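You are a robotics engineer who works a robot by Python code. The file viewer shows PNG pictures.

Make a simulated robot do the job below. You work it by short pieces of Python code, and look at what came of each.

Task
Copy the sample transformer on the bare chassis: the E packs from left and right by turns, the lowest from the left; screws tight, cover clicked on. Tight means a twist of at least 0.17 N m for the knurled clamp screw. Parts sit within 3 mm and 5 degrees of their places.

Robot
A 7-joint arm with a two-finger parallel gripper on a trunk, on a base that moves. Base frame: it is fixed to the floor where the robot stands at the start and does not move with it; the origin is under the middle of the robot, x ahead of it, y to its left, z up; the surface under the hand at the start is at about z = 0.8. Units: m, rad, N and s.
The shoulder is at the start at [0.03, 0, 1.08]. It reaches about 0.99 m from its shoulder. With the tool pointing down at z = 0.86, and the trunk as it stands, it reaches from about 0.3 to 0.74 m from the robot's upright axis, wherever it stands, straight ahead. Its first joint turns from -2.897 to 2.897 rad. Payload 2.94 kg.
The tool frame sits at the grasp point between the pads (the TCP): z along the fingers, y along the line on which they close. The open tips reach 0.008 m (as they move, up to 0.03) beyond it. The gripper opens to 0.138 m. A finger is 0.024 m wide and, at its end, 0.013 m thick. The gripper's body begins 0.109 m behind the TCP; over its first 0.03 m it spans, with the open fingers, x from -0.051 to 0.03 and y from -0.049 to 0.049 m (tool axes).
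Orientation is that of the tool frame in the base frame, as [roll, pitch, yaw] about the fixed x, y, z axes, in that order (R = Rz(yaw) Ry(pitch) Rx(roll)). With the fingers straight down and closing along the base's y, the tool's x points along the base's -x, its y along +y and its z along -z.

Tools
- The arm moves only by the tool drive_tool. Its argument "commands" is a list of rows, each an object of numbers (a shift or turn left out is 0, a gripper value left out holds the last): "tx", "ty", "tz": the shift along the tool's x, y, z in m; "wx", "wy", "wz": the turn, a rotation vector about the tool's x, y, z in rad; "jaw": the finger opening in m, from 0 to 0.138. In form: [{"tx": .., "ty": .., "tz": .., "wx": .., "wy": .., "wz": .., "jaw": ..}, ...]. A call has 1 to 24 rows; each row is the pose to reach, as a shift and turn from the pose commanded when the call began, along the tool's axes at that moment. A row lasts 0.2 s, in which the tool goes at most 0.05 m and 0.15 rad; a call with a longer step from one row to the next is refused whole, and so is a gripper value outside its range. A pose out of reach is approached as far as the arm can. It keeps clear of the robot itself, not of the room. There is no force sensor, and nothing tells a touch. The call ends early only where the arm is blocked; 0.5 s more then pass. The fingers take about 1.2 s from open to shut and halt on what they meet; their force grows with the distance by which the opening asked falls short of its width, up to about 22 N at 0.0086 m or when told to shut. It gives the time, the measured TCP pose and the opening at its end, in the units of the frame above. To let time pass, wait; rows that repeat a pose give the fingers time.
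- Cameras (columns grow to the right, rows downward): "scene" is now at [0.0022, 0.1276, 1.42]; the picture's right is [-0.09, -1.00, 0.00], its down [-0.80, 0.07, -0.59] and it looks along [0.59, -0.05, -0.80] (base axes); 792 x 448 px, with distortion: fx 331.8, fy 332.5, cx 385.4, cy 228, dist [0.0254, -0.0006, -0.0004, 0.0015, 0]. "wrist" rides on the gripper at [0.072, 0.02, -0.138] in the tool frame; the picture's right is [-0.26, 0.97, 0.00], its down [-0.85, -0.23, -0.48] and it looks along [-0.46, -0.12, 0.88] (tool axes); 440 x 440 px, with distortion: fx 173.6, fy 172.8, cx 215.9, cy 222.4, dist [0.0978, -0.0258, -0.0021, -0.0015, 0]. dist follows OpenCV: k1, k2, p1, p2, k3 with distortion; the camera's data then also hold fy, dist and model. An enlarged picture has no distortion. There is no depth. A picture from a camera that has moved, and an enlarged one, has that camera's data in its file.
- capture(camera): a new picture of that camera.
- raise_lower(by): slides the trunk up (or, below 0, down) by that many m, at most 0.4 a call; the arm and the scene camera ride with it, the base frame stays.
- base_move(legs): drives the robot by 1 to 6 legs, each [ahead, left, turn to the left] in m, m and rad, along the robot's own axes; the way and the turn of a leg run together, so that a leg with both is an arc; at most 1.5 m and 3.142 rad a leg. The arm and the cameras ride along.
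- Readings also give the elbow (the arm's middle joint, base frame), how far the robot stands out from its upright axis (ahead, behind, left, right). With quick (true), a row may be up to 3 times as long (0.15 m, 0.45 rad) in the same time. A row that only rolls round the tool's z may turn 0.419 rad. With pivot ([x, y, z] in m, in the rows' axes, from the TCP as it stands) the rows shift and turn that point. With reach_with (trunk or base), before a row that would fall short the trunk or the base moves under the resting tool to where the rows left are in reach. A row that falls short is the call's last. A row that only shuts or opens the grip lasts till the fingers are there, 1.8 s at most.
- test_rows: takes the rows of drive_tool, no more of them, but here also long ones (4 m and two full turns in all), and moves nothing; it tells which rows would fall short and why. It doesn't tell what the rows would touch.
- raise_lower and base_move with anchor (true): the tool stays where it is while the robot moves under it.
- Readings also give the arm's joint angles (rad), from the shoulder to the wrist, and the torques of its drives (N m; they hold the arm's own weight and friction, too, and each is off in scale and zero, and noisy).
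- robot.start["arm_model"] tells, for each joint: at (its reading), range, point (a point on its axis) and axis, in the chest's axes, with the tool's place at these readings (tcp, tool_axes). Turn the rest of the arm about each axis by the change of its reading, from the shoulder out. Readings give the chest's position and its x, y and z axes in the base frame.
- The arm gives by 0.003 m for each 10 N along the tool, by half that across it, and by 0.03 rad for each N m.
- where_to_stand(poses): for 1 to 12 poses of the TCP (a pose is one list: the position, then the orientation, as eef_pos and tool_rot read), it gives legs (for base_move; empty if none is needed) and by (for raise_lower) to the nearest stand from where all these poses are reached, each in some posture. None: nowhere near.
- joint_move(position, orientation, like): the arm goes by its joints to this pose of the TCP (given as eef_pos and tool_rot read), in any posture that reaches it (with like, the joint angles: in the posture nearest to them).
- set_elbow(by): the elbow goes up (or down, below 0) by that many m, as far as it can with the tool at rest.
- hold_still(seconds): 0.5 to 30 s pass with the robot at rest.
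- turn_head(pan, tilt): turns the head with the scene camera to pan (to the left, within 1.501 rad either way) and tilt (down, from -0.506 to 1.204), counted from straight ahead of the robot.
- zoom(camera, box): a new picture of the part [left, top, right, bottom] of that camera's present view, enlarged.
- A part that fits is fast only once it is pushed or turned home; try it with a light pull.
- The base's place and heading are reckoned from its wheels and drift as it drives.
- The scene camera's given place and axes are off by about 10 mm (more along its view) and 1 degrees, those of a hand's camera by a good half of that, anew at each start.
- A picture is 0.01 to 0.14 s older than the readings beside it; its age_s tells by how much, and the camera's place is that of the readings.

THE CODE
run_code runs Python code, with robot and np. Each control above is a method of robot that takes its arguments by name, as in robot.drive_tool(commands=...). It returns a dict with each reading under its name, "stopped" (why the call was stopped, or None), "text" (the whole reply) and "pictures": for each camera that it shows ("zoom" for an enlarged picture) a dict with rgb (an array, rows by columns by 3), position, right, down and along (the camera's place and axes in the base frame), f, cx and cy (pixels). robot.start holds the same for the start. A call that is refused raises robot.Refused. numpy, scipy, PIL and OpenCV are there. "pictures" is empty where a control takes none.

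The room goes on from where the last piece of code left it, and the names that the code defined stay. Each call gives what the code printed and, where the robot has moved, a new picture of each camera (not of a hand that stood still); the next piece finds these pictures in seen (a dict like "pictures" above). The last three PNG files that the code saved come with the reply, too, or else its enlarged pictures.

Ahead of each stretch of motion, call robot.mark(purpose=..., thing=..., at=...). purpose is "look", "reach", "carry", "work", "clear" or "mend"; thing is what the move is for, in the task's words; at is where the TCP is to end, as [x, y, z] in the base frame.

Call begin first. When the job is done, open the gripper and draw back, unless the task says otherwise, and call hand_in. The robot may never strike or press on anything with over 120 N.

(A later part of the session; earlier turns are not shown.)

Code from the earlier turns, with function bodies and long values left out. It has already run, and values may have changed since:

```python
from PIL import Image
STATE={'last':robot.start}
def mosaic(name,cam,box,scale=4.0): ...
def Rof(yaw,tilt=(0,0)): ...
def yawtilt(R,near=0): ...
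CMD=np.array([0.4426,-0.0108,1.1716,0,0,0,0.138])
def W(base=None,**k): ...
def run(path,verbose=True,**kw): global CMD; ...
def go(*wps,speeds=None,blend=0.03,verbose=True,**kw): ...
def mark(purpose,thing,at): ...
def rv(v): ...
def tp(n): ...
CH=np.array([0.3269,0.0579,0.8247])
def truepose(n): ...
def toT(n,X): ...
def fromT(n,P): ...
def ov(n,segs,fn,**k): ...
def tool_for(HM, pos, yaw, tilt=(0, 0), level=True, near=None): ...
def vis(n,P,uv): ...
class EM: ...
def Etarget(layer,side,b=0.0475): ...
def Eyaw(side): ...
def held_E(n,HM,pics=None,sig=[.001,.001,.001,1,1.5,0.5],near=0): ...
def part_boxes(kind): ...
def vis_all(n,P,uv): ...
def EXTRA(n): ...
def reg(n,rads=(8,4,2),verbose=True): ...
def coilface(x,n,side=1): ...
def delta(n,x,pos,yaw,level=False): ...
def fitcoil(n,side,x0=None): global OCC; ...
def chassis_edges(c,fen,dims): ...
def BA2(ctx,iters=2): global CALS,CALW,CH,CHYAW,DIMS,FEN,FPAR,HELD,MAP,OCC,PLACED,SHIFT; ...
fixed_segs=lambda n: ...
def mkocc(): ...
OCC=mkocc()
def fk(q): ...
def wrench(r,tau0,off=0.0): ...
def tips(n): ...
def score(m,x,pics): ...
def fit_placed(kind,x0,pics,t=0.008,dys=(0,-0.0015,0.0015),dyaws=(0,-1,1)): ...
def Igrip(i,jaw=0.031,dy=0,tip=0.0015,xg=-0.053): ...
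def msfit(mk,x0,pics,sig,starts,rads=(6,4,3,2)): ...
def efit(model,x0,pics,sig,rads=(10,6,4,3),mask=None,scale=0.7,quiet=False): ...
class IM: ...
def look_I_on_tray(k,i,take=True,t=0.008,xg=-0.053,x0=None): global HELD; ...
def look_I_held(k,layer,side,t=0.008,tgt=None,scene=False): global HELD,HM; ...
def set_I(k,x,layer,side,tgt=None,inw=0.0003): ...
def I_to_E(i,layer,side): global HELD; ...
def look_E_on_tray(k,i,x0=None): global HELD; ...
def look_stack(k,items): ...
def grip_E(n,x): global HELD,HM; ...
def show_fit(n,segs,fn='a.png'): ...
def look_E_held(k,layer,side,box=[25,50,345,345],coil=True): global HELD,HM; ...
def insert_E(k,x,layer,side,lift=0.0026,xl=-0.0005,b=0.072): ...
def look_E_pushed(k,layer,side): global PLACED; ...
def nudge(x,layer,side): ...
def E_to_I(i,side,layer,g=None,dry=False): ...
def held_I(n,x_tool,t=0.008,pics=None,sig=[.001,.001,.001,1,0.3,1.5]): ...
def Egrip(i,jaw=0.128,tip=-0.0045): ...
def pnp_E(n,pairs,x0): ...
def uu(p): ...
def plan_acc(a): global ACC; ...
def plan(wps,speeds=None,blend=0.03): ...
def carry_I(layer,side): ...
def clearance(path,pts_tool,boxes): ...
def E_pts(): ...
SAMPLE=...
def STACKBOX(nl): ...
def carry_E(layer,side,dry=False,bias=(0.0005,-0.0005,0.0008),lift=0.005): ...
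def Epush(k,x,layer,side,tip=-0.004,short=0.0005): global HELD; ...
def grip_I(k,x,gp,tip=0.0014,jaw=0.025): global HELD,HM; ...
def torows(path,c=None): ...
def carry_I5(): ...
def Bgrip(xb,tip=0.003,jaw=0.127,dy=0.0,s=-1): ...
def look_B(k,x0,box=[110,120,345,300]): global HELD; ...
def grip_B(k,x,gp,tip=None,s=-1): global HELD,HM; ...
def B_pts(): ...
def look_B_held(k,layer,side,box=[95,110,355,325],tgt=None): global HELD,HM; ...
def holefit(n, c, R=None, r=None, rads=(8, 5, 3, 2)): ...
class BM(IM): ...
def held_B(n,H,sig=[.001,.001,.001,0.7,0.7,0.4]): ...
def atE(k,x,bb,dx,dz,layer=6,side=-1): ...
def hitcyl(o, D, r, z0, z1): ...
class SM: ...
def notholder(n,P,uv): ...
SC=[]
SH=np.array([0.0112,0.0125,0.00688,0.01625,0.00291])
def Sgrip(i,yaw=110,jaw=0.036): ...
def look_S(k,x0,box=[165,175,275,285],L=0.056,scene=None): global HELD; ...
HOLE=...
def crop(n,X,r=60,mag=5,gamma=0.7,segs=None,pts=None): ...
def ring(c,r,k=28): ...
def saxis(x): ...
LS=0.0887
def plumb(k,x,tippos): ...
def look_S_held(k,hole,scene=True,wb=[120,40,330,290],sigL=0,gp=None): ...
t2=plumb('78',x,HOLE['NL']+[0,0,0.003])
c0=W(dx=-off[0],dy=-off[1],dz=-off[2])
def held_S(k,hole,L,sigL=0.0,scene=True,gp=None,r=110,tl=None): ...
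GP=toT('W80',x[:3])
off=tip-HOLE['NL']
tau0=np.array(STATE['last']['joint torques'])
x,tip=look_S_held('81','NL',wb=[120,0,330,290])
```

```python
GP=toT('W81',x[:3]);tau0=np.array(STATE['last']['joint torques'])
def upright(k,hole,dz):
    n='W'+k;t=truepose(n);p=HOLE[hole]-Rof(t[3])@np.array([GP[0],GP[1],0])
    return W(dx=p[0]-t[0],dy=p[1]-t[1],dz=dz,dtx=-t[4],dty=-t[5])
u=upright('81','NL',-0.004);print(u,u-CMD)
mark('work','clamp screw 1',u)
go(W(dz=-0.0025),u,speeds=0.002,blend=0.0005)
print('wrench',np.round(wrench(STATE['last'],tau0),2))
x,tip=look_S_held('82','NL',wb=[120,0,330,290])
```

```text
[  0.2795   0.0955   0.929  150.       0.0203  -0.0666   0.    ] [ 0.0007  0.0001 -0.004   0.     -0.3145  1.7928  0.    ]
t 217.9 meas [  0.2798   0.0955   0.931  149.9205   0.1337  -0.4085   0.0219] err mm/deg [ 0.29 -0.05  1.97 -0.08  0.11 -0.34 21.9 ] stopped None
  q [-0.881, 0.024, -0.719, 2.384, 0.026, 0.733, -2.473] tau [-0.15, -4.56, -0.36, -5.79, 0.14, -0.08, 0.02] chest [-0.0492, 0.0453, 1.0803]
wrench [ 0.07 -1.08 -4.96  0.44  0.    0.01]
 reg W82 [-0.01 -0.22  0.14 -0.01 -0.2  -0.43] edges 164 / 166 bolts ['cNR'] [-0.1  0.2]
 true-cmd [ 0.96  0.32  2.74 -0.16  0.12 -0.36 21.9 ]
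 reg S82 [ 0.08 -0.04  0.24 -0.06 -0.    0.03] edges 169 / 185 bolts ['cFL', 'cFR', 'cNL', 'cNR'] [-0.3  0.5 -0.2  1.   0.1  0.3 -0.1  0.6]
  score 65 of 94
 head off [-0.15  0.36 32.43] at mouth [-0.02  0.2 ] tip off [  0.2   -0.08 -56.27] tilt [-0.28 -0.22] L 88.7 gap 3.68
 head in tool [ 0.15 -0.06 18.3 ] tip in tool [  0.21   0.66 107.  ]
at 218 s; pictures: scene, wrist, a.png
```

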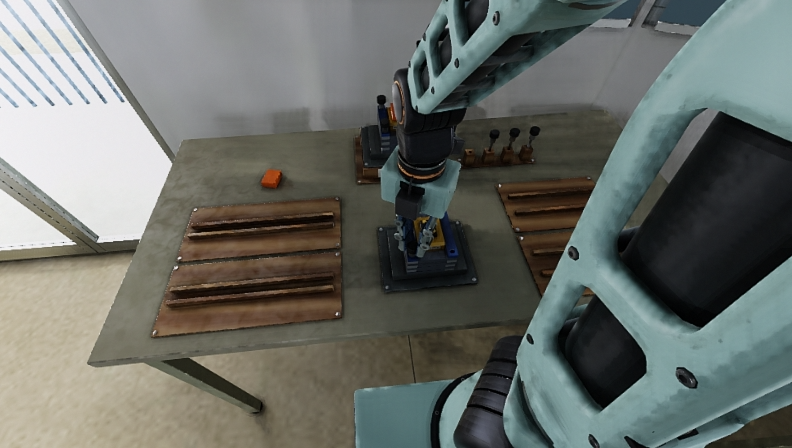

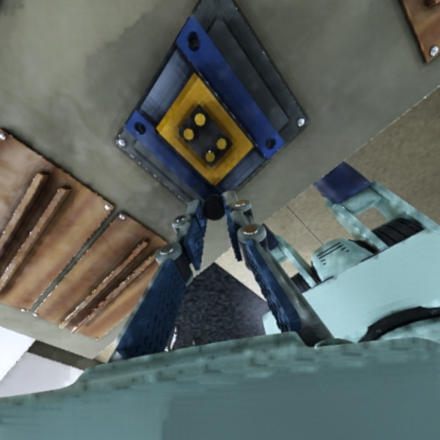

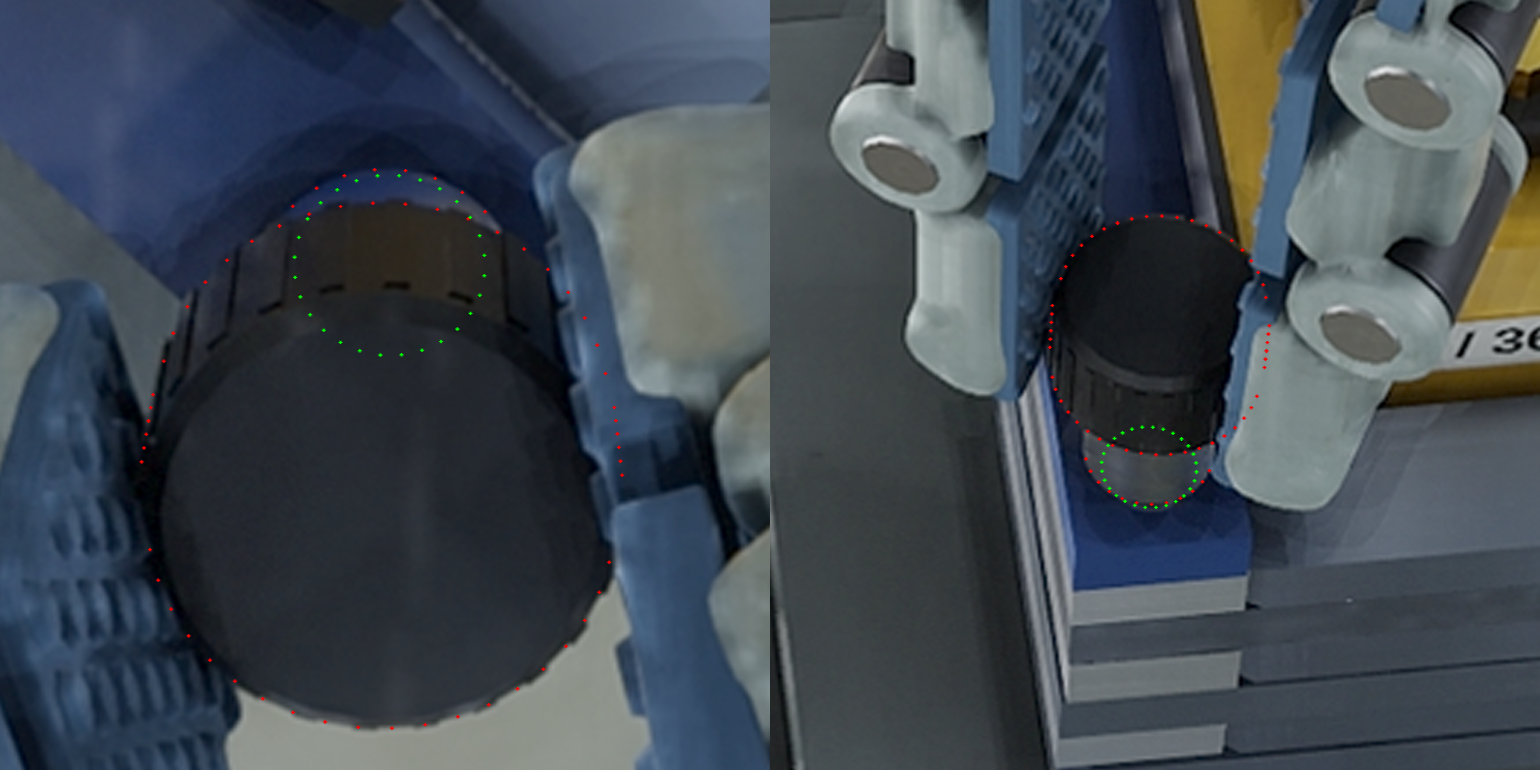

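```python
def rollpath(a,step=22.0,jaw=None):
    # pure roll by a degrees with soft start and end
    s=[];v=0;rem=abs(a)
    n=int(np.ceil(rem/step))+1;w=np.ones(n);w[0]=w[-1]=0.5;w*=rem/w.sum()
    return np.array([W(dyaw=np.sign(a)*c,**({} if jaw is None else dict(jaw=jaw))) for c in np.cumsum(w)])
p=rollpath(-300);print(len(p),robot.test_rows(commands=torows(p))['text'])
tau0=np.array(STATE['last']['joint torques'])
run(p)
print('wrench',np.round(wrench(STATE['last'],tau0),2))
GP=toT('W82',x[:3])
x,tip=look_S_held('83','NL',wb=[100,0,340,290])
```

```text
15 every row is in reach
t 221.3 meas [   0.2808    0.0943    0.9302 -150.149    -0.0718   -0.1733    0.0219] err mm/deg [ 1.29 -1.25  1.17 -0.15 -0.09 -0.11 21.9 ] stopped None
  q [-1.115, 0.045, -0.958, 2.381, 0.054, 0.735, 2.737] tau [-0.68, -4.48, -0.38, -5.9, 0.1, 0.02, 0.08] chest [-0.0493, 0.0451, 1.0806]
wrench [-0.47  1.01  1.08 -0.41 -0.04 -0.06]
 reg W83 [-0.15  0.23  0.38  0.41  0.58  0.59] edges 118 / 119 bolts ['cFL', 'cNL', 'eNR2'] [-1.1  0.5 -1.2 -0.1 -0.4  0.5]
 true-cmd [ 1.04  0.13  1.76 -0.15 -0.06  0.01 21.9 ]
 reg S83 [ 0.09  0.03  0.22  0.01 -0.02  0.07] edges 170 / 184 bolts ['cFL', 'cFR', 'cNL', 'cNR'] [-0.1  0.4 -0.1  0.7  0.2  0.4 -0.   0.6]
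  score 55 of 80
 head off [-0.19  0.17 31.75] at mouth [-0.1   0.24] tip off [  0.06   0.38 -56.95] tilt [ 0.13 -0.16] L 88.7 gap 3.0
 head in tool [ 0.16  0.04 18.  ] tip in tool [  0.44  -0.11 106.7 ]
at 221 s; pictures: scene, wrist, a.png
```

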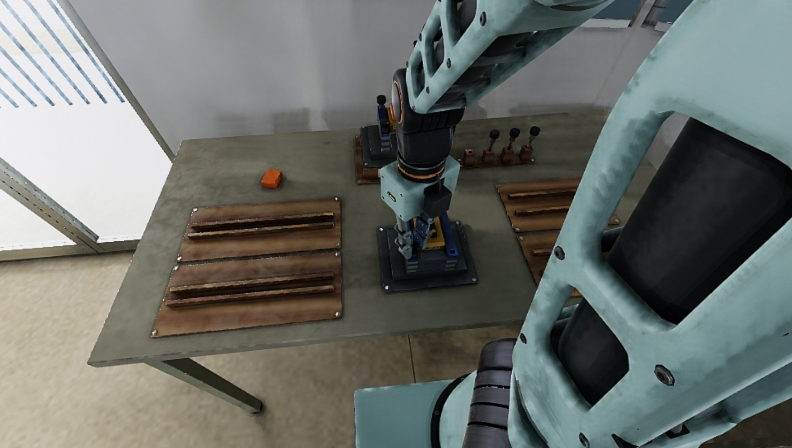

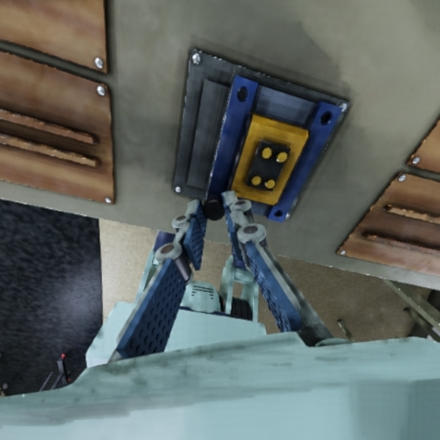

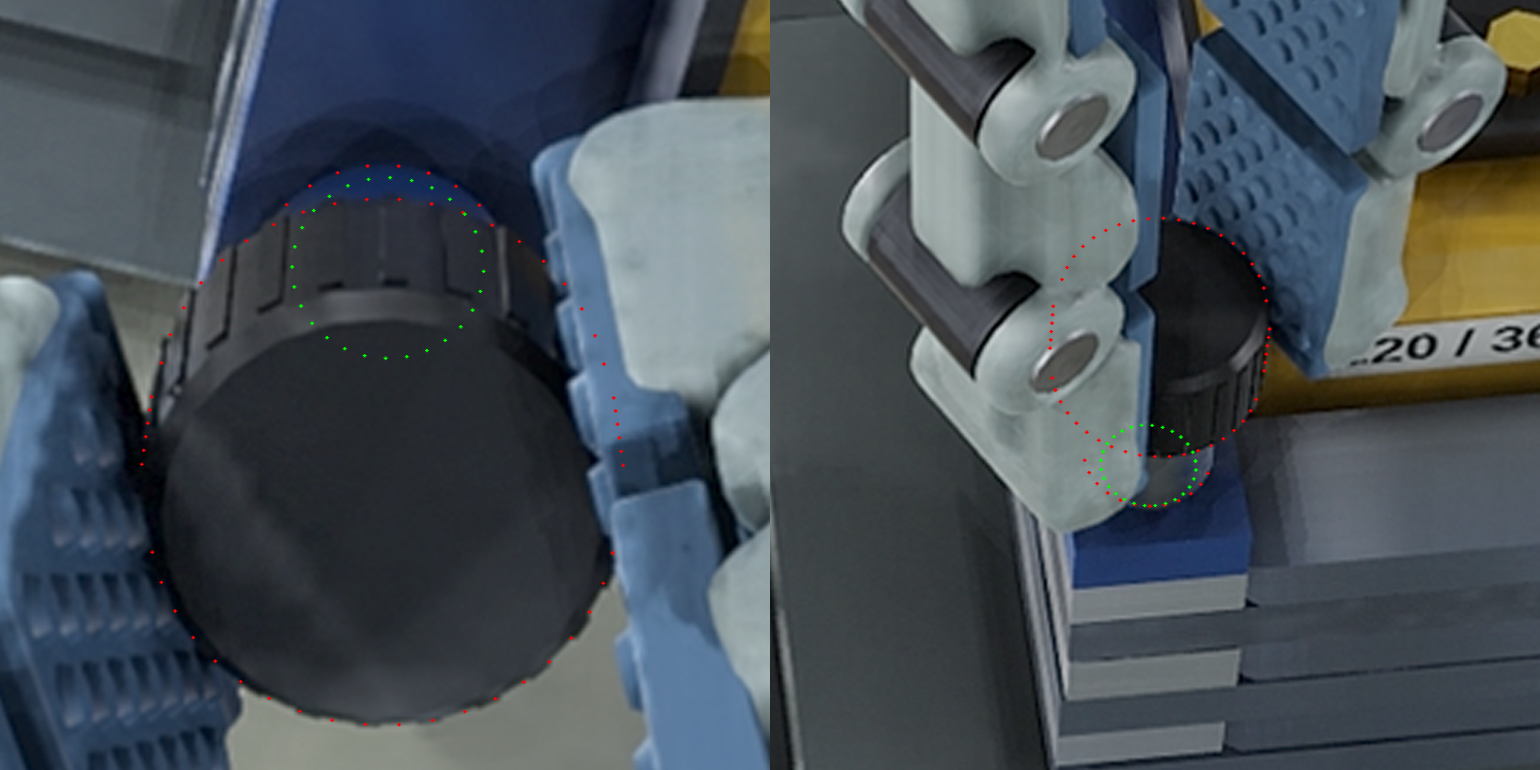

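```python
SCR={'NL':x.copy()}
def to_screw(i,yaw=-15,bias=(0.0005,-0.0012,-0.0003)):
    g=Sgrip(i,yaw=yaw,jaw=0.034)-np.r_[bias,0,0,0,0];y0=CMD[3]
    up=W(dz=0.028,jaw=0.034,dyaw=0.07*(yaw-y0))
    wps=[up,W(g,z=0.957,dyaw=-0.06*(yaw-y0)),g];sp=[0.014,0.047,0.014];bl=[0.012,0.022]
    p=plan(wps,sp,bl);p[:,6]=0.034;idx=np.unique(np.linspace(0,len(p)-1,min(24,len(p))).round().astype(int));txt=robot.test_rows(commands=torows(p[idx]))['text'];print(len(p),txt)
    return p,g,txt
p,g,txt=to_screw(1);print(np.round(p,4))
```

```text
21 every row is in reach
[[   0.2795    0.0955    0.9326 -148.7882    0.0203   -0.0666    0.034 ]
 [   0.2795    0.0955    0.9425 -145.4576    0.0203   -0.0666    0.034 ]
 [   0.2828    0.093     0.955  -140.0338    0.0201   -0.0659    0.034 ]
 [   0.3011    0.0788    0.957  -132.5917    0.0189   -0.0621    0.034 ]
 [   0.3226    0.0621    0.957  -124.7044    0.0176   -0.0576    0.034 ]
 [   0.344     0.0455    0.957  -116.8171    0.0162   -0.0531    0.034 ]
 [   0.3655    0.0289    0.957  -108.9297    0.0148   -0.0486    0.034 ]
 [   0.3869    0.0122    0.957  -101.0424    0.0135   -0.0442    0.034 ]
 [   0.4083   -0.0044    0.957   -93.155     0.0121   -0.0397    0.034 ]
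 [   0.4298   -0.0211    0.957   -85.2677    0.0108   -0.0352    0.034 ]
 [   0.4512   -0.0377    0.957   -77.3804    0.0094   -0.0308    0.034 ]
 [   0.4727   -0.0543    0.957   -69.493     0.008    -0.0263    0.034 ]
 [   0.4941   -0.071     0.957   -61.6057    0.0067   -0.0218    0.034 ]
 [   0.5155   -0.0876    0.957   -53.7183    0.0053   -0.0174    0.034 ]
 [   0.537    -0.1042    0.957   -45.831     0.0039   -0.0129    0.034 ]
 [   0.5584   -0.1209    0.957   -37.9437    0.0026   -0.0084    0.034 ]
 [   0.5799   -0.1375    0.957   -30.0563    0.0012   -0.0039    0.034 ]
 [   0.5953   -0.1495    0.9506  -23.123     0.0002   -0.0007    0.034 ]
 [   0.5988   -0.1522    0.9347  -18.7733    0.        0.        0.034 ]
 [   0.5988   -0.1522    0.9214  -16.1911    0.        0.        0.034 ]
 [   0.5988   -0.1522    0.9152  -15.        0.        0.        0.034 ]]
at 221 s; pictures: scene, wrist
```

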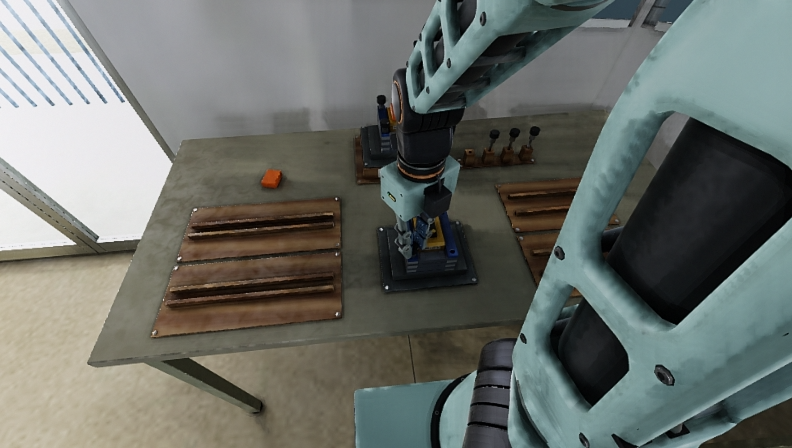

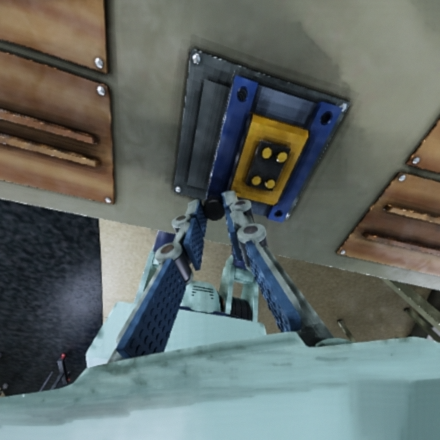

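```python
mark('clear','clamp screw 1',W(dz=0.028));run([W(jaw=0.034)],verbose=False)
mark('reach','clamp screw 2',g);run(p)
x,gp=look_S('84',SC[1])
mosaic('S84','scene',[365,185,485,300],6);reg('S84')
def look_set(n,hole,x0,pics=None):
    h=HOLE[hole];x0=np.array([*x0[:3],0,0,*SH,0.031]);st=[np.r_[0,0,c,np.zeros(8)] for c in(-0.001,0,0.001)]
    xx,m=msfit(SM,x0,pics or [n],[.0003,.0003,.001,0.2,0.2,0,0,0,0,0,0],st,rads=(6,4,3,2))
    print(' ',hole,'head off',np.round((xx[:3]-h)*1e3,2),'gap',round((xx[2]-h[2]-SH[1]-SH[3])*1e3,2));return xx,m
xx,m=look_set('S84','NL',SCR['NL']);ov('S84',m(xx,'S84'),'b.png',gamma=0.7,pad=250,maxw=1100);
```

```text
t 226.5 meas [  0.5994  -0.1548   0.9158 -15.2744  -0.3493   0.1548   0.0337] err mm/deg [ 0.62 -2.62  0.57 -0.27 -0.35  0.15 -0.3 ] stopped None
  q [0.127, 0.951, -0.391, 0.983, 0.326, 1.262, -0.199] tau [-1.07, -23.41, -2.56, -8.21, 0.06, 0.0, 0.1] chest [-0.0492, 0.0451, 1.0806]
 reg W84 [0. 0. 0. 0. 0. 0.] edges 0 / 0 bolts [] []
 true-cmd [ 0.86 -1.94  0.29 -0.28 -0.28  0.13 -0.3 ]
  score 42 of 64
 head top in tool mm [ 0.2   0.28 18.4 ] depth 10.98 vs map [ 0.19 -0.5   0.57] tilt [0.39 0.45]
 reg S84 [ 0.12  0.06  0.19  0.03 -0.04 -0.07] edges 205 / 219 bolts ['cFL', 'cFR', 'cNL', 'cNR'] [-0.3  0.1 -0.2  0.4 -0.   0.3 -0.1  0.3]
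  score 46 of 64
  NL head off [-0.44  0.27 32.17] gap 3.42
at 226 s; pictures: scene, wrist, a.png, b.png
```

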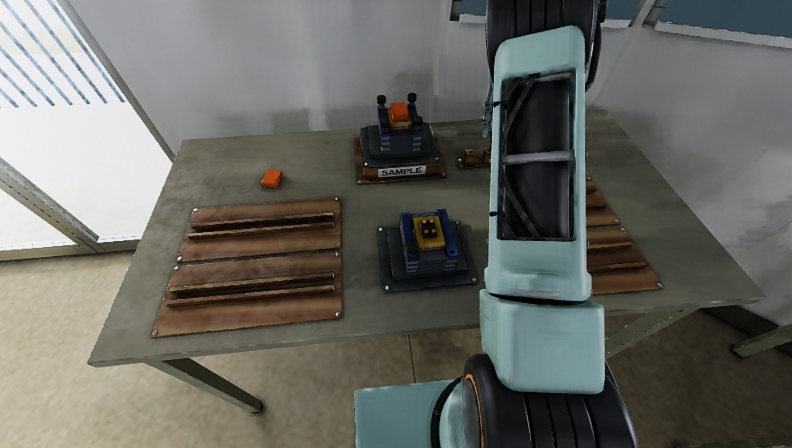

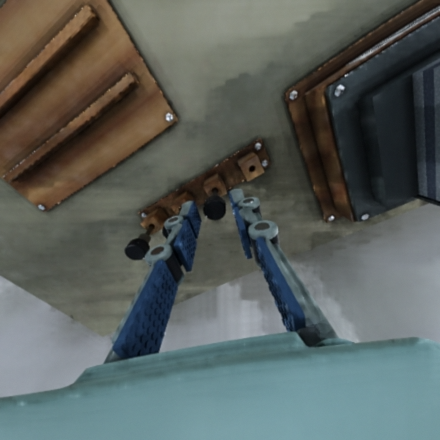

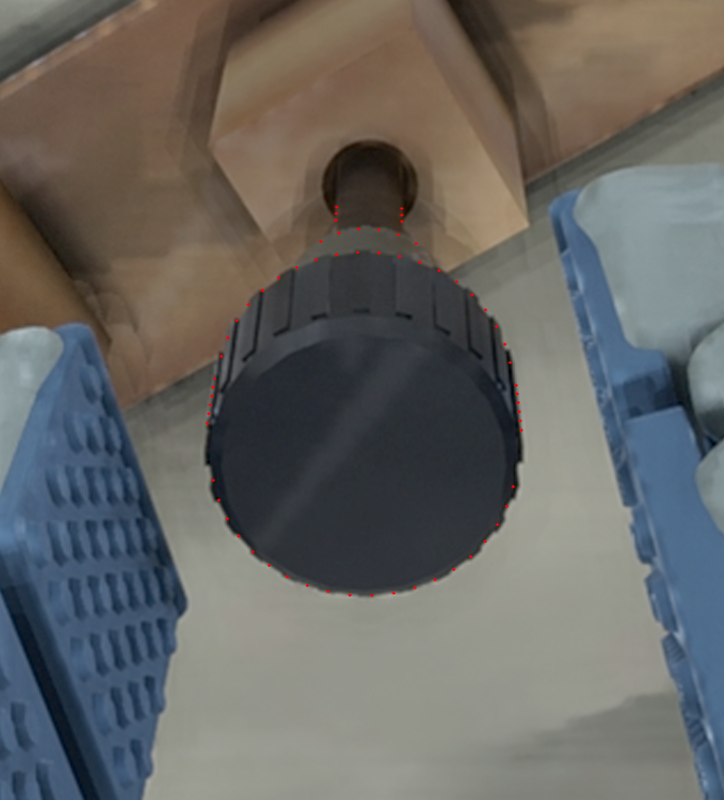

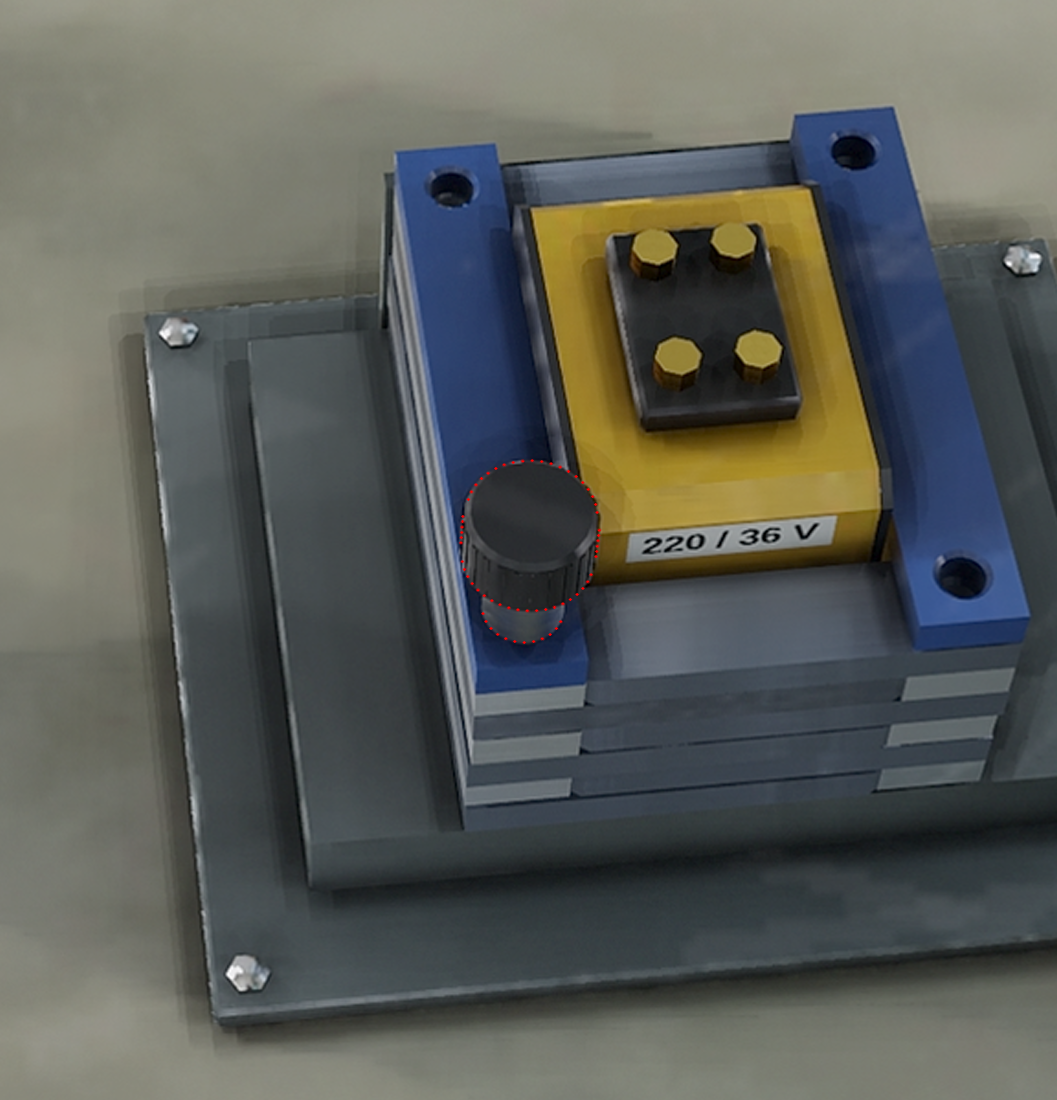

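```python
def carry_S(i,hole,gp,yaw,ztravel=1.003,hov=0.007):
    global GP
    GP=gp.copy();GP[1]=0
    run([W(jaw=0.0)])
    if STATE['last']['gripper_width']<0.018: raise RuntimeError('no grip')
    hv=W(p=HOLE[hole]+[0,0,hov+LS+GP[2]],yaw=yaw,tx=0,ty=0);y0=CMD[3];c=CMD.copy()
    mid=W(p=c[:3]*0.7+hv[:3]*0.3,yaw=y0+0.3*(yaw-y0),tx=0,ty=0);mid[2]=ztravel
    wps=[W(dz=0.052),mid,W(hv,z=max(ztravel,hv[2]+0.006),dyaw=-3),hv];sp=[0.016,0.035,0.035,0.012];bl=[0.01,0.04,0.008]
    p=plan(wps,sp,bl);idx=np.unique(np.linspace(0,len(p)-1,min(24,len(p))).round().astype(int));txt=robot.test_rows(commands=torows(p[idx]))['text'];print(len(p),txt)
    pts=np.array([[0,0,GP[2]+z] for z in np.linspace(0,LS,12)])
    obs=OCC+SAMPLE+[STACKBOX(7)]+[([s[0]-0.0115,s[0]+0.0115],[s[1]-0.0115,s[1]+0.0115],[0.8,s[2]]) for s in list(SCR.values())+SC[i+1:]]
    cl=clearance(p[:-3],pts,obs);print(cl)
    if 'every row' not in txt or cl[0]<0.010: print('not run');return False
    mark('carry','clamp screw %d'%(i+1),W(hv,dz=-0.06));run(p)
    if STATE['last']['gripper_width']<0.018: raise RuntimeError('lost')
    return True
SCR['NL'][:3]=xx[:3]
if carry_S(1,'FL',gp,165):
    x,tip=look_S_held('85','FL',wb=[120,40,400,330])
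```

```text
t 227.2 meas [  0.5995  -0.1548   0.9156 -15.2744  -0.3493   0.1548   0.0217] err mm/deg [ 0.72 -2.62  0.37 -0.27 -0.35  0.15 21.7 ] stopped None
  q [0.127, 0.953, -0.391, 0.983, 0.326, 1.26, -0.199] tau [-0.6, -23.15, -2.34, -8.5, 0.09, 0.07, 0.06] chest [-0.0491, 0.0451, 1.0806]
28 every row is in reach
(np.float64(0.0151), 24.666666666666668, 6)
t 233.8 meas [  0.3771   0.0956   0.9946 164.7592  -0.1584  -0.0162   0.0217] err mm/deg [ 1.18  0.06 -0.53 -0.24 -0.16 -0.02 21.7 ] stopped None
  q [0.052, 0.155, 0.201, 2.0, -0.04, 0.993, -2.709] tau [-0.78, -11.03, 0.46, -8.48, -0.02, 0.13, 0.09] chest [-0.0491, 0.0452, 1.0806]
 reg W85 [-0.49 -0.98  0.01  0.35  0.96 -0.06] edges 152 / 172 bolts ['cFL', 'cFR', 'cNL', 'cNR', 'eFR2', 'eNR', 'i3', 'i5', 'i8'] [-0.2  1.1 -0.5  0.7 -0.4 -0.1  0.1  0.4  0.5  0.2  0.5  0.5 -0.3  0.6 -0.   0.1 -1.2  0.3]
 true-cmd [ 1.23  0.47  0.24 -0.22 -0.16  0.1  21.7 ]
 reg S85 [ 0.18 -0.02  0.08 -0.04  0.07  0.03] edges 201 / 219 bolts ['cFL', 'cFR', 'cNL', 'cNR'] [-0.1  0.1 -0.4  0.5 -0.1  0.3 -0.   0.2]
  score 145 of 201
 head off [ 1.24  0.52 95.6 ] at mouth [ 2.39 -1.72] tip off [ 2.31 -1.55  6.93] tilt [-1.34 -0.69] L 88.7 gap 66.85
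 head in tool [ 0.01 -0.12 18.73] tip in tool [  1.67   1.33 107.4 ]
at 234 s; pictures: scene, wrist, a.png
```

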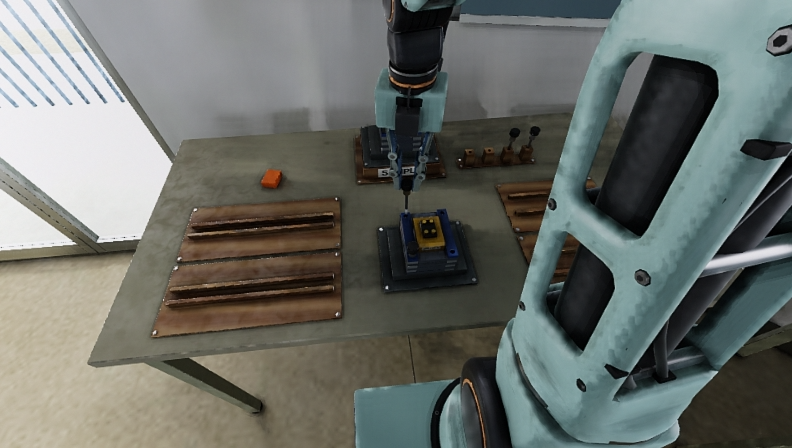

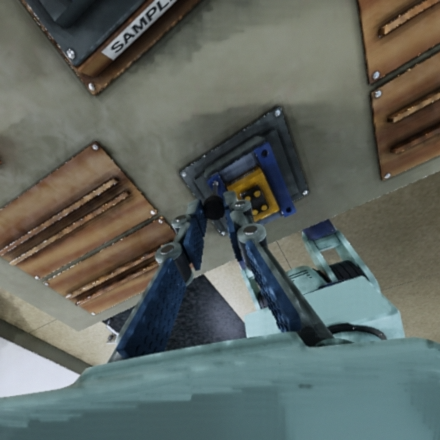

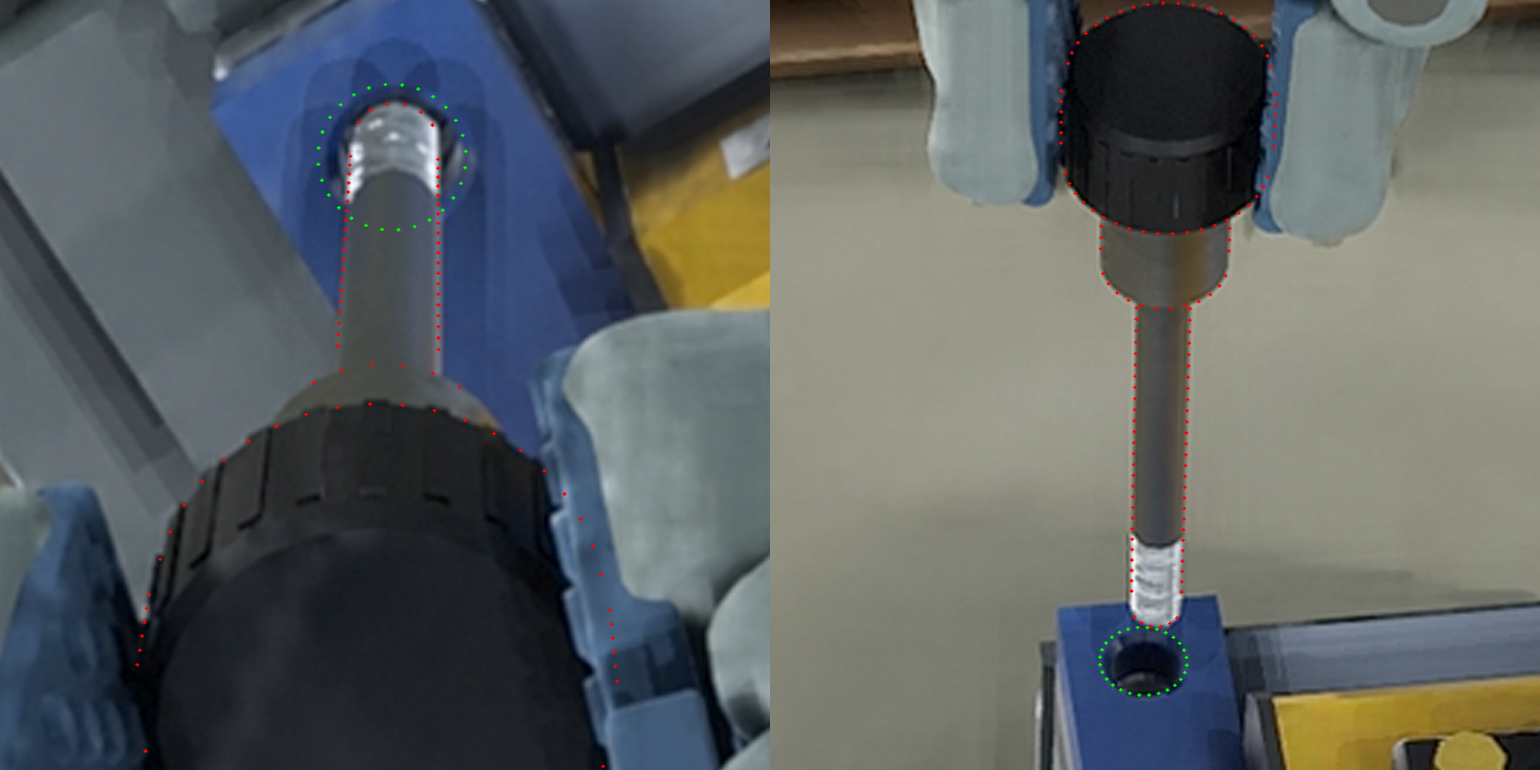

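```python
HOLE['NL']=CH+[-0.0475,0.038+0.0001,0.056];HOLE['FL']=CH+[0.0475,0.038-0.0002,0.056]
GP=toT('W85',x[:3]);go(plumb('85',x,HOLE['FL']+[0,0,0.0025]),speeds=0.003)
x,tip=look_S_held('86','FL',wb=[120,40,400,330])
```

```text
t 234.6 meas [  0.377    0.0929   0.9897 164.7497   1.2587   0.7852   0.0217] err mm/deg [ 2.3  -1.58 -1.02 -0.25 -0.08  0.1  21.7 ] stopped None
  q [0.07, 0.166, 0.197, 2.002, -0.01, 0.988, -2.745] tau [-0.31, -11.65, 0.31, -7.91, 0.13, -0.02, 0.03] chest [-0.049, 0.0451, 1.0806]
 reg W86 [-0.64  0.2   0.17  0.28  0.82 -1.09] edges 148 / 166 bolts ['cFL', 'cFR', 'cNL', 'cNR', 'eFR2', 'eNR', 'i3', 'i5', 'i8'] [-0.2  1.1 -0.2  0.6 -0.5 -0.2 -0.   0.3  0.5  0.1  0.2  0.2  0.1  0.6  0.2  0.3 -1.   0.3]
 true-cmd [ 1.55 -0.26 -0.32 -0.27 -0.05  0.14 21.7 ]
 reg S86 [ 0.2   0.01  0.06  0.03  0.04 -0.  ] edges 204 / 219 bolts ['cFL', 'cFR', 'cNL', 'cNR'] [-0.1  0.  -0.2  0.5  0.   0.2 -0.1  0.2]
  score 151 of 207
 head off [ 0.31 -0.67 90.59] at mouth [ 0.22 -0.5 ] tip off [ 0.22 -0.51  1.89] tilt [0.11 0.06] L 88.7 gap 61.84
 head in tool [ 0.01 -0.13 18.79] tip in tool [  1.64   1.32 107.46]
at 235 s; pictures: scene, wrist, a.png
```

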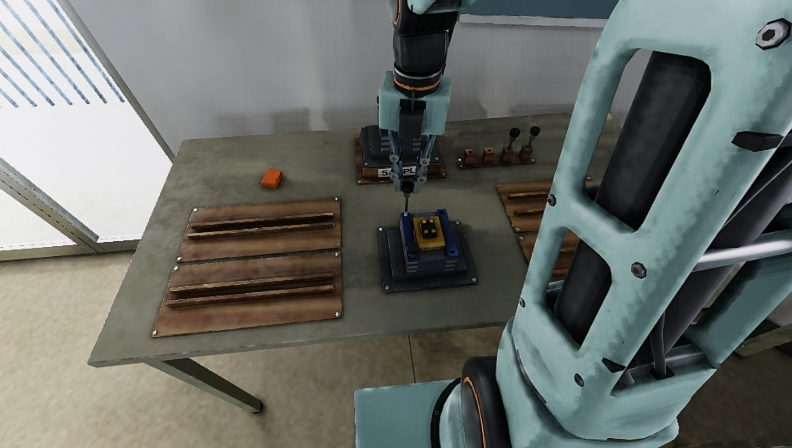

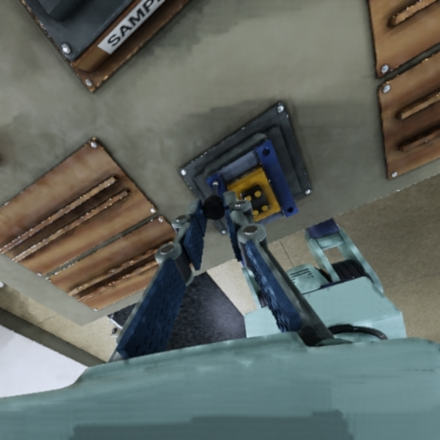

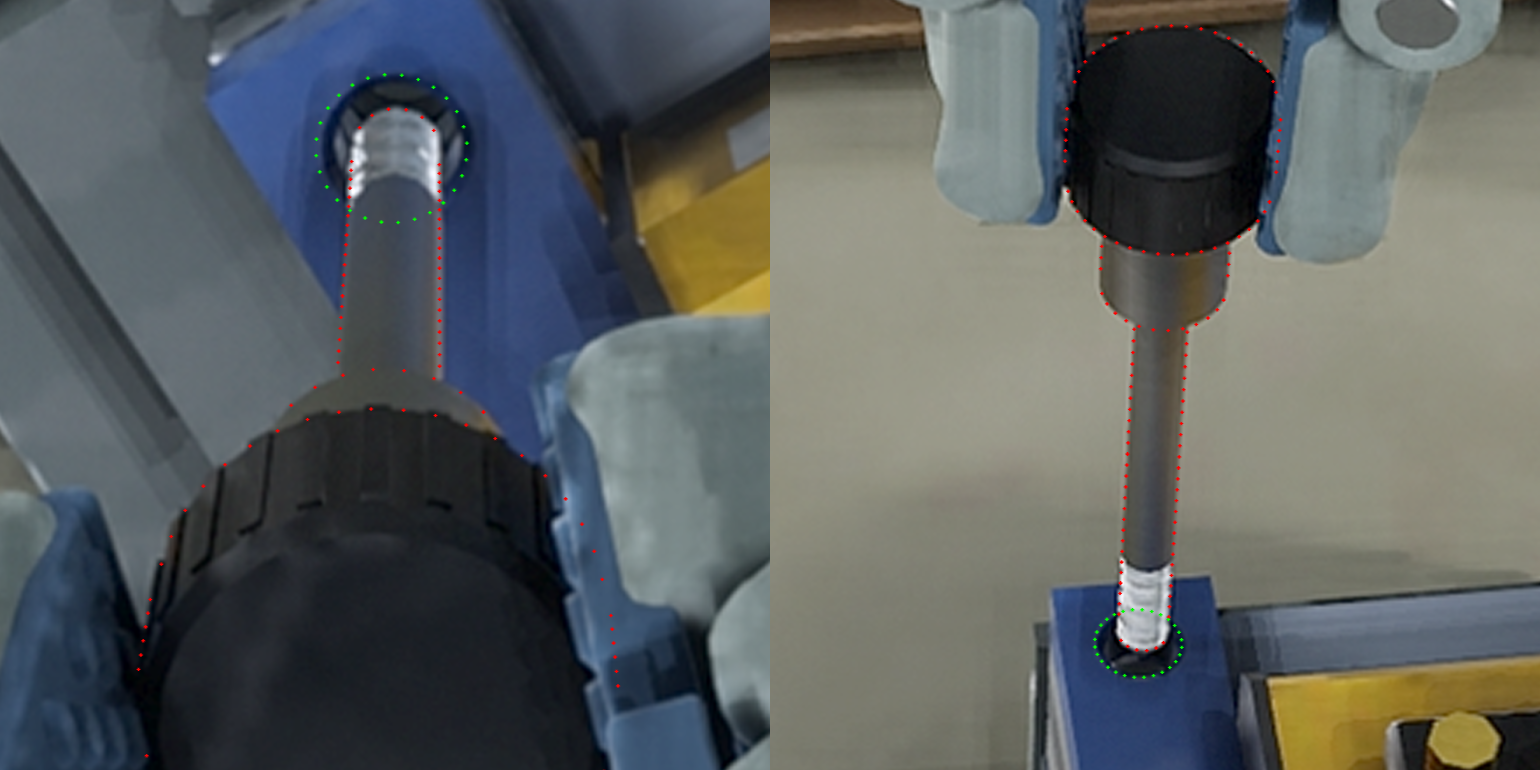

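```python
def lower_S(k,x,tip,hole,zend=-0.054):
    global GP,tau0
    GP=toT('W'+k,x[:3]);off=tip-HOLE[hole];tau0=np.array(STATE['last']['joint torques']);c0=W(dx=-off[0],dy=-off[1],dz=-off[2])
    go(W(c0,dz=0.0),W(c0,dz=-0.004),W(c0,dz=zend),speeds=[0.002,0.004,0.008],blend=0.0005)
    print('wrench',np.round(wrench(STATE['last'],tau0),2))
lower_S('86',x,tip,'FL')
x,tip=look_S_held('87','FL',wb=[120,40,400,330])
```

```text
t 236.7 meas [  0.3756   0.0932   0.9341 164.7497   1.2587   0.7852   0.0217] err mm/deg [ 1.12 -1.78 -0.74 -0.25 -0.08  0.1  21.7 ] stopped None
  q [0.065, 0.25, 0.195, 2.075, -0.035, 0.833, -2.726] tau [-0.68, -13.06, 0.46, -7.12, 0.08, 0.0, 0.06] chest [-0.049, 0.0451, 1.0806]
wrench [-5.82  0.1   1.68 -0.14 -1.58 -0.06]
 reg W87 [-1.16  0.2   0.63 -0.15  1.02  0.19] edges 150 / 191 bolts ['cFL', 'cFR', 'cNL', 'cNR', 'eFR2', 'eNR'] [-0.   1.5 -0.3  1.2 -0.6 -0.5 -0.1  0.8  0.6  0.2  0.3  0.4]
 true-cmd [ 1.   -0.92  0.6  -0.26 -0.07  0.18 21.7 ]
 reg S87 [0.15 0.01 0.1  0.04 0.04 0.05] edges 195 / 209 bolts ['cFL', 'cFR', 'cNL', 'cNR'] [-0.1  0.1 -0.3  0.5  0.1  0.4 -0.1  0.3]
  score 76 of 98
 head off [-0.62 -0.82 35.51] at mouth [-0.29 -0.8 ] tip off [  0.2   -0.76 -53.18] tilt [ 0.04 -0.52] L 88.7 gap 6.76
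 head in tool [-0.12 -0.1  18.9 ] tip in tool [  2.45   1.18 107.55]
at 237 s; pictures: scene, wrist, a.png
```

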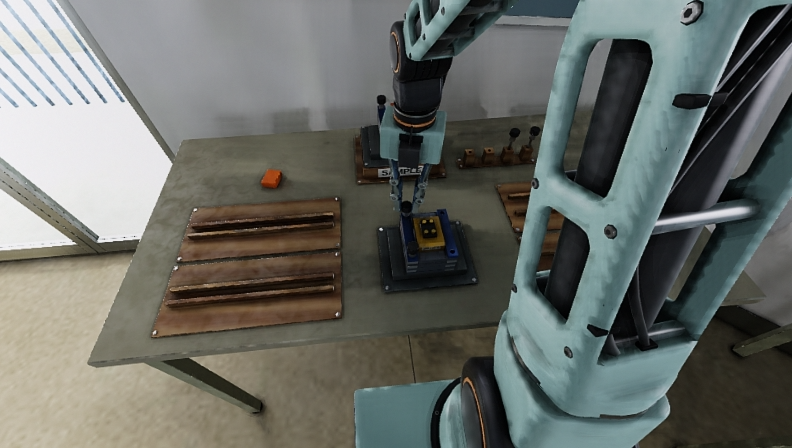

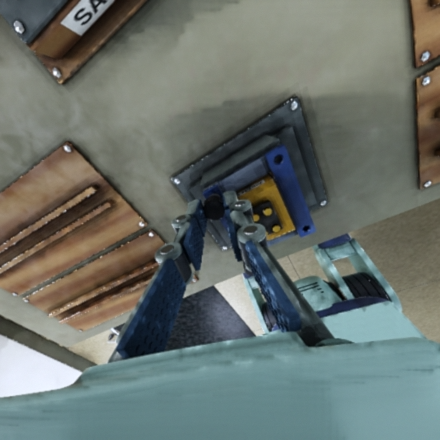

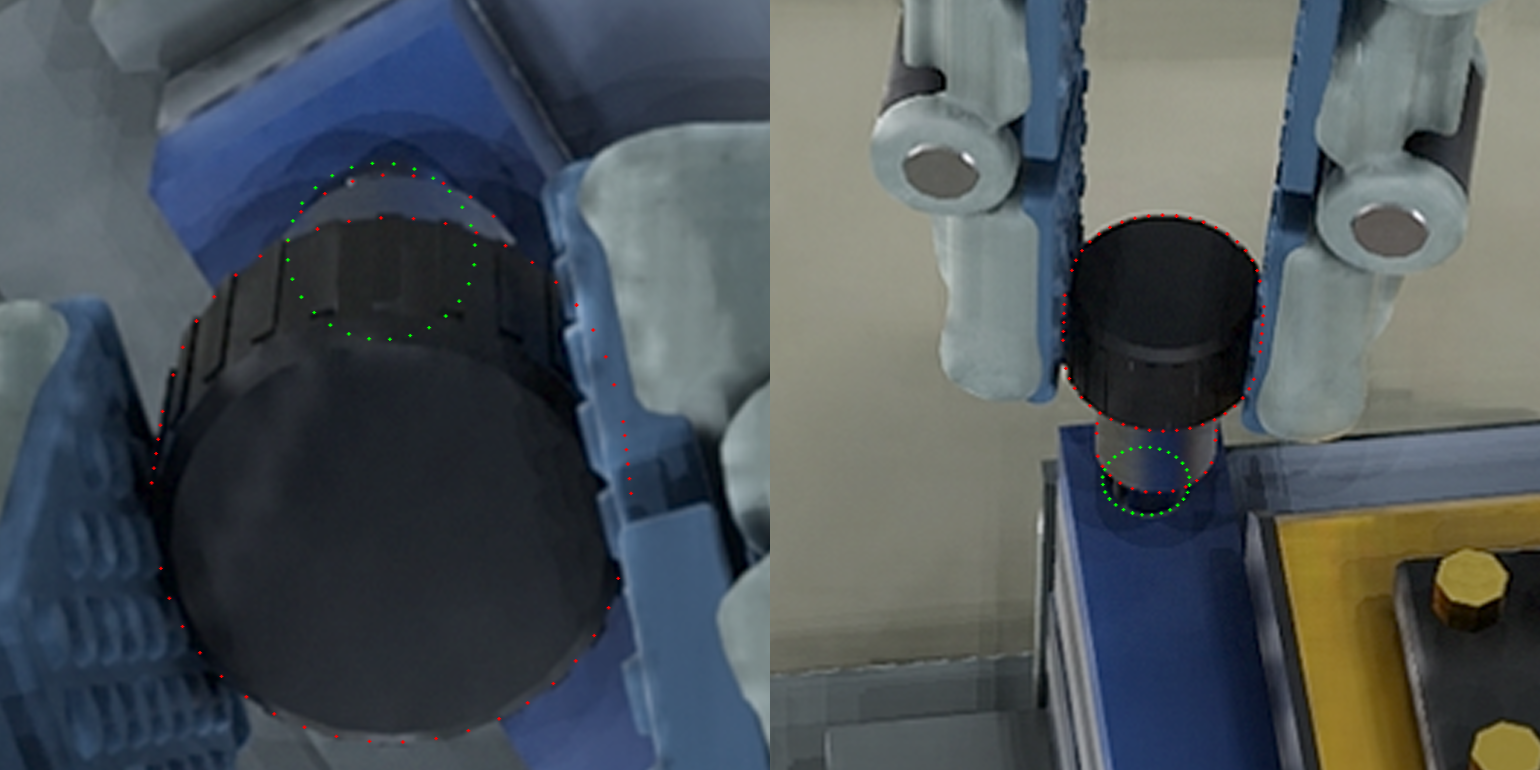

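```python
def seat_S(k,x,tip,hole,i):
    global GP,tau0
    GP=toT('W'+k,x[:3]);off=tip-HOLE[hole];tau0=np.array(STATE['last']['joint torques']);gap=x[2]-HOLE[hole][2]-SH[1]-SH[3]
    dz=-(gap-0.0037);u=upright(k,hole,dz-0.002);mark('work','clamp screw %d'%i,u)
    c=W(dx=-off[0]*0.5-(x[0]-HOLE[hole][0])*0.5,dy=-off[1]*0.5-(x[1]-HOLE[hole][1])*0.5)
    go(W(c,dz=dz*0.4),W(c,dz=dz-0.0006),u,speeds=0.002,blend=0.0005)
    print('wrench',np.round(wrench(STATE['last'],tau0),2))
seat_S('87',x,tip,'FL',2)
x,tip=look_S_held('88','FL',wb=[120,40,400,330])
```

```text
t 237.9 meas [  0.3743   0.0952   0.9319 164.8168   0.1686  -0.1645   0.0217] err mm/deg [-0.51 -1.02  2.13 -0.18  0.1   0.01 21.7 ] stopped None
  q [0.045, 0.25, 0.194, 2.089, -0.061, 0.806, -2.693] tau [-0.73, -9.64, 0.12, -6.01, 0.06, 0.06, 0.05] chest [-0.0494, 0.045, 1.0807]
wrench [ 4.36  0.37 -7.26 -0.13  1.24  0.01]
 reg W88 [ 0.23 -0.4   0.36  0.4   0.51  0.11] edges 146 / 187 bolts ['cFL', 'cFR', 'cNL', 'cNR', 'eFR2', 'eNR'] [ 0.   1.6 -0.4  1.3 -0.7 -0.3 -0.3  0.6  0.3  0.6 -0.   0.8]
 true-cmd [ 0.65 -0.38  2.47 -0.17  0.18  0.03 21.7 ]
 reg S88 [ 0.14 -0.01  0.14  0.    0.06 -0.05] edges 192 / 206 bolts ['cFL', 'cFR', 'cNL', 'cNR'] [-0.2  0.3 -0.1  0.4  0.1  0.1  0.   0.5]
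  score 74 of 97
 head off [ 0.12  0.38 32.33] at mouth [0.23 0.28] tip off [  0.44   0.11 -56.37] tilt [-0.17 -0.21] L 88.7 gap 3.58
 head in tool [ 0.34  0.03 18.88] tip in tool [  0.61   0.63 107.57]
at 238 s; pictures: scene, wrist, a.png
```

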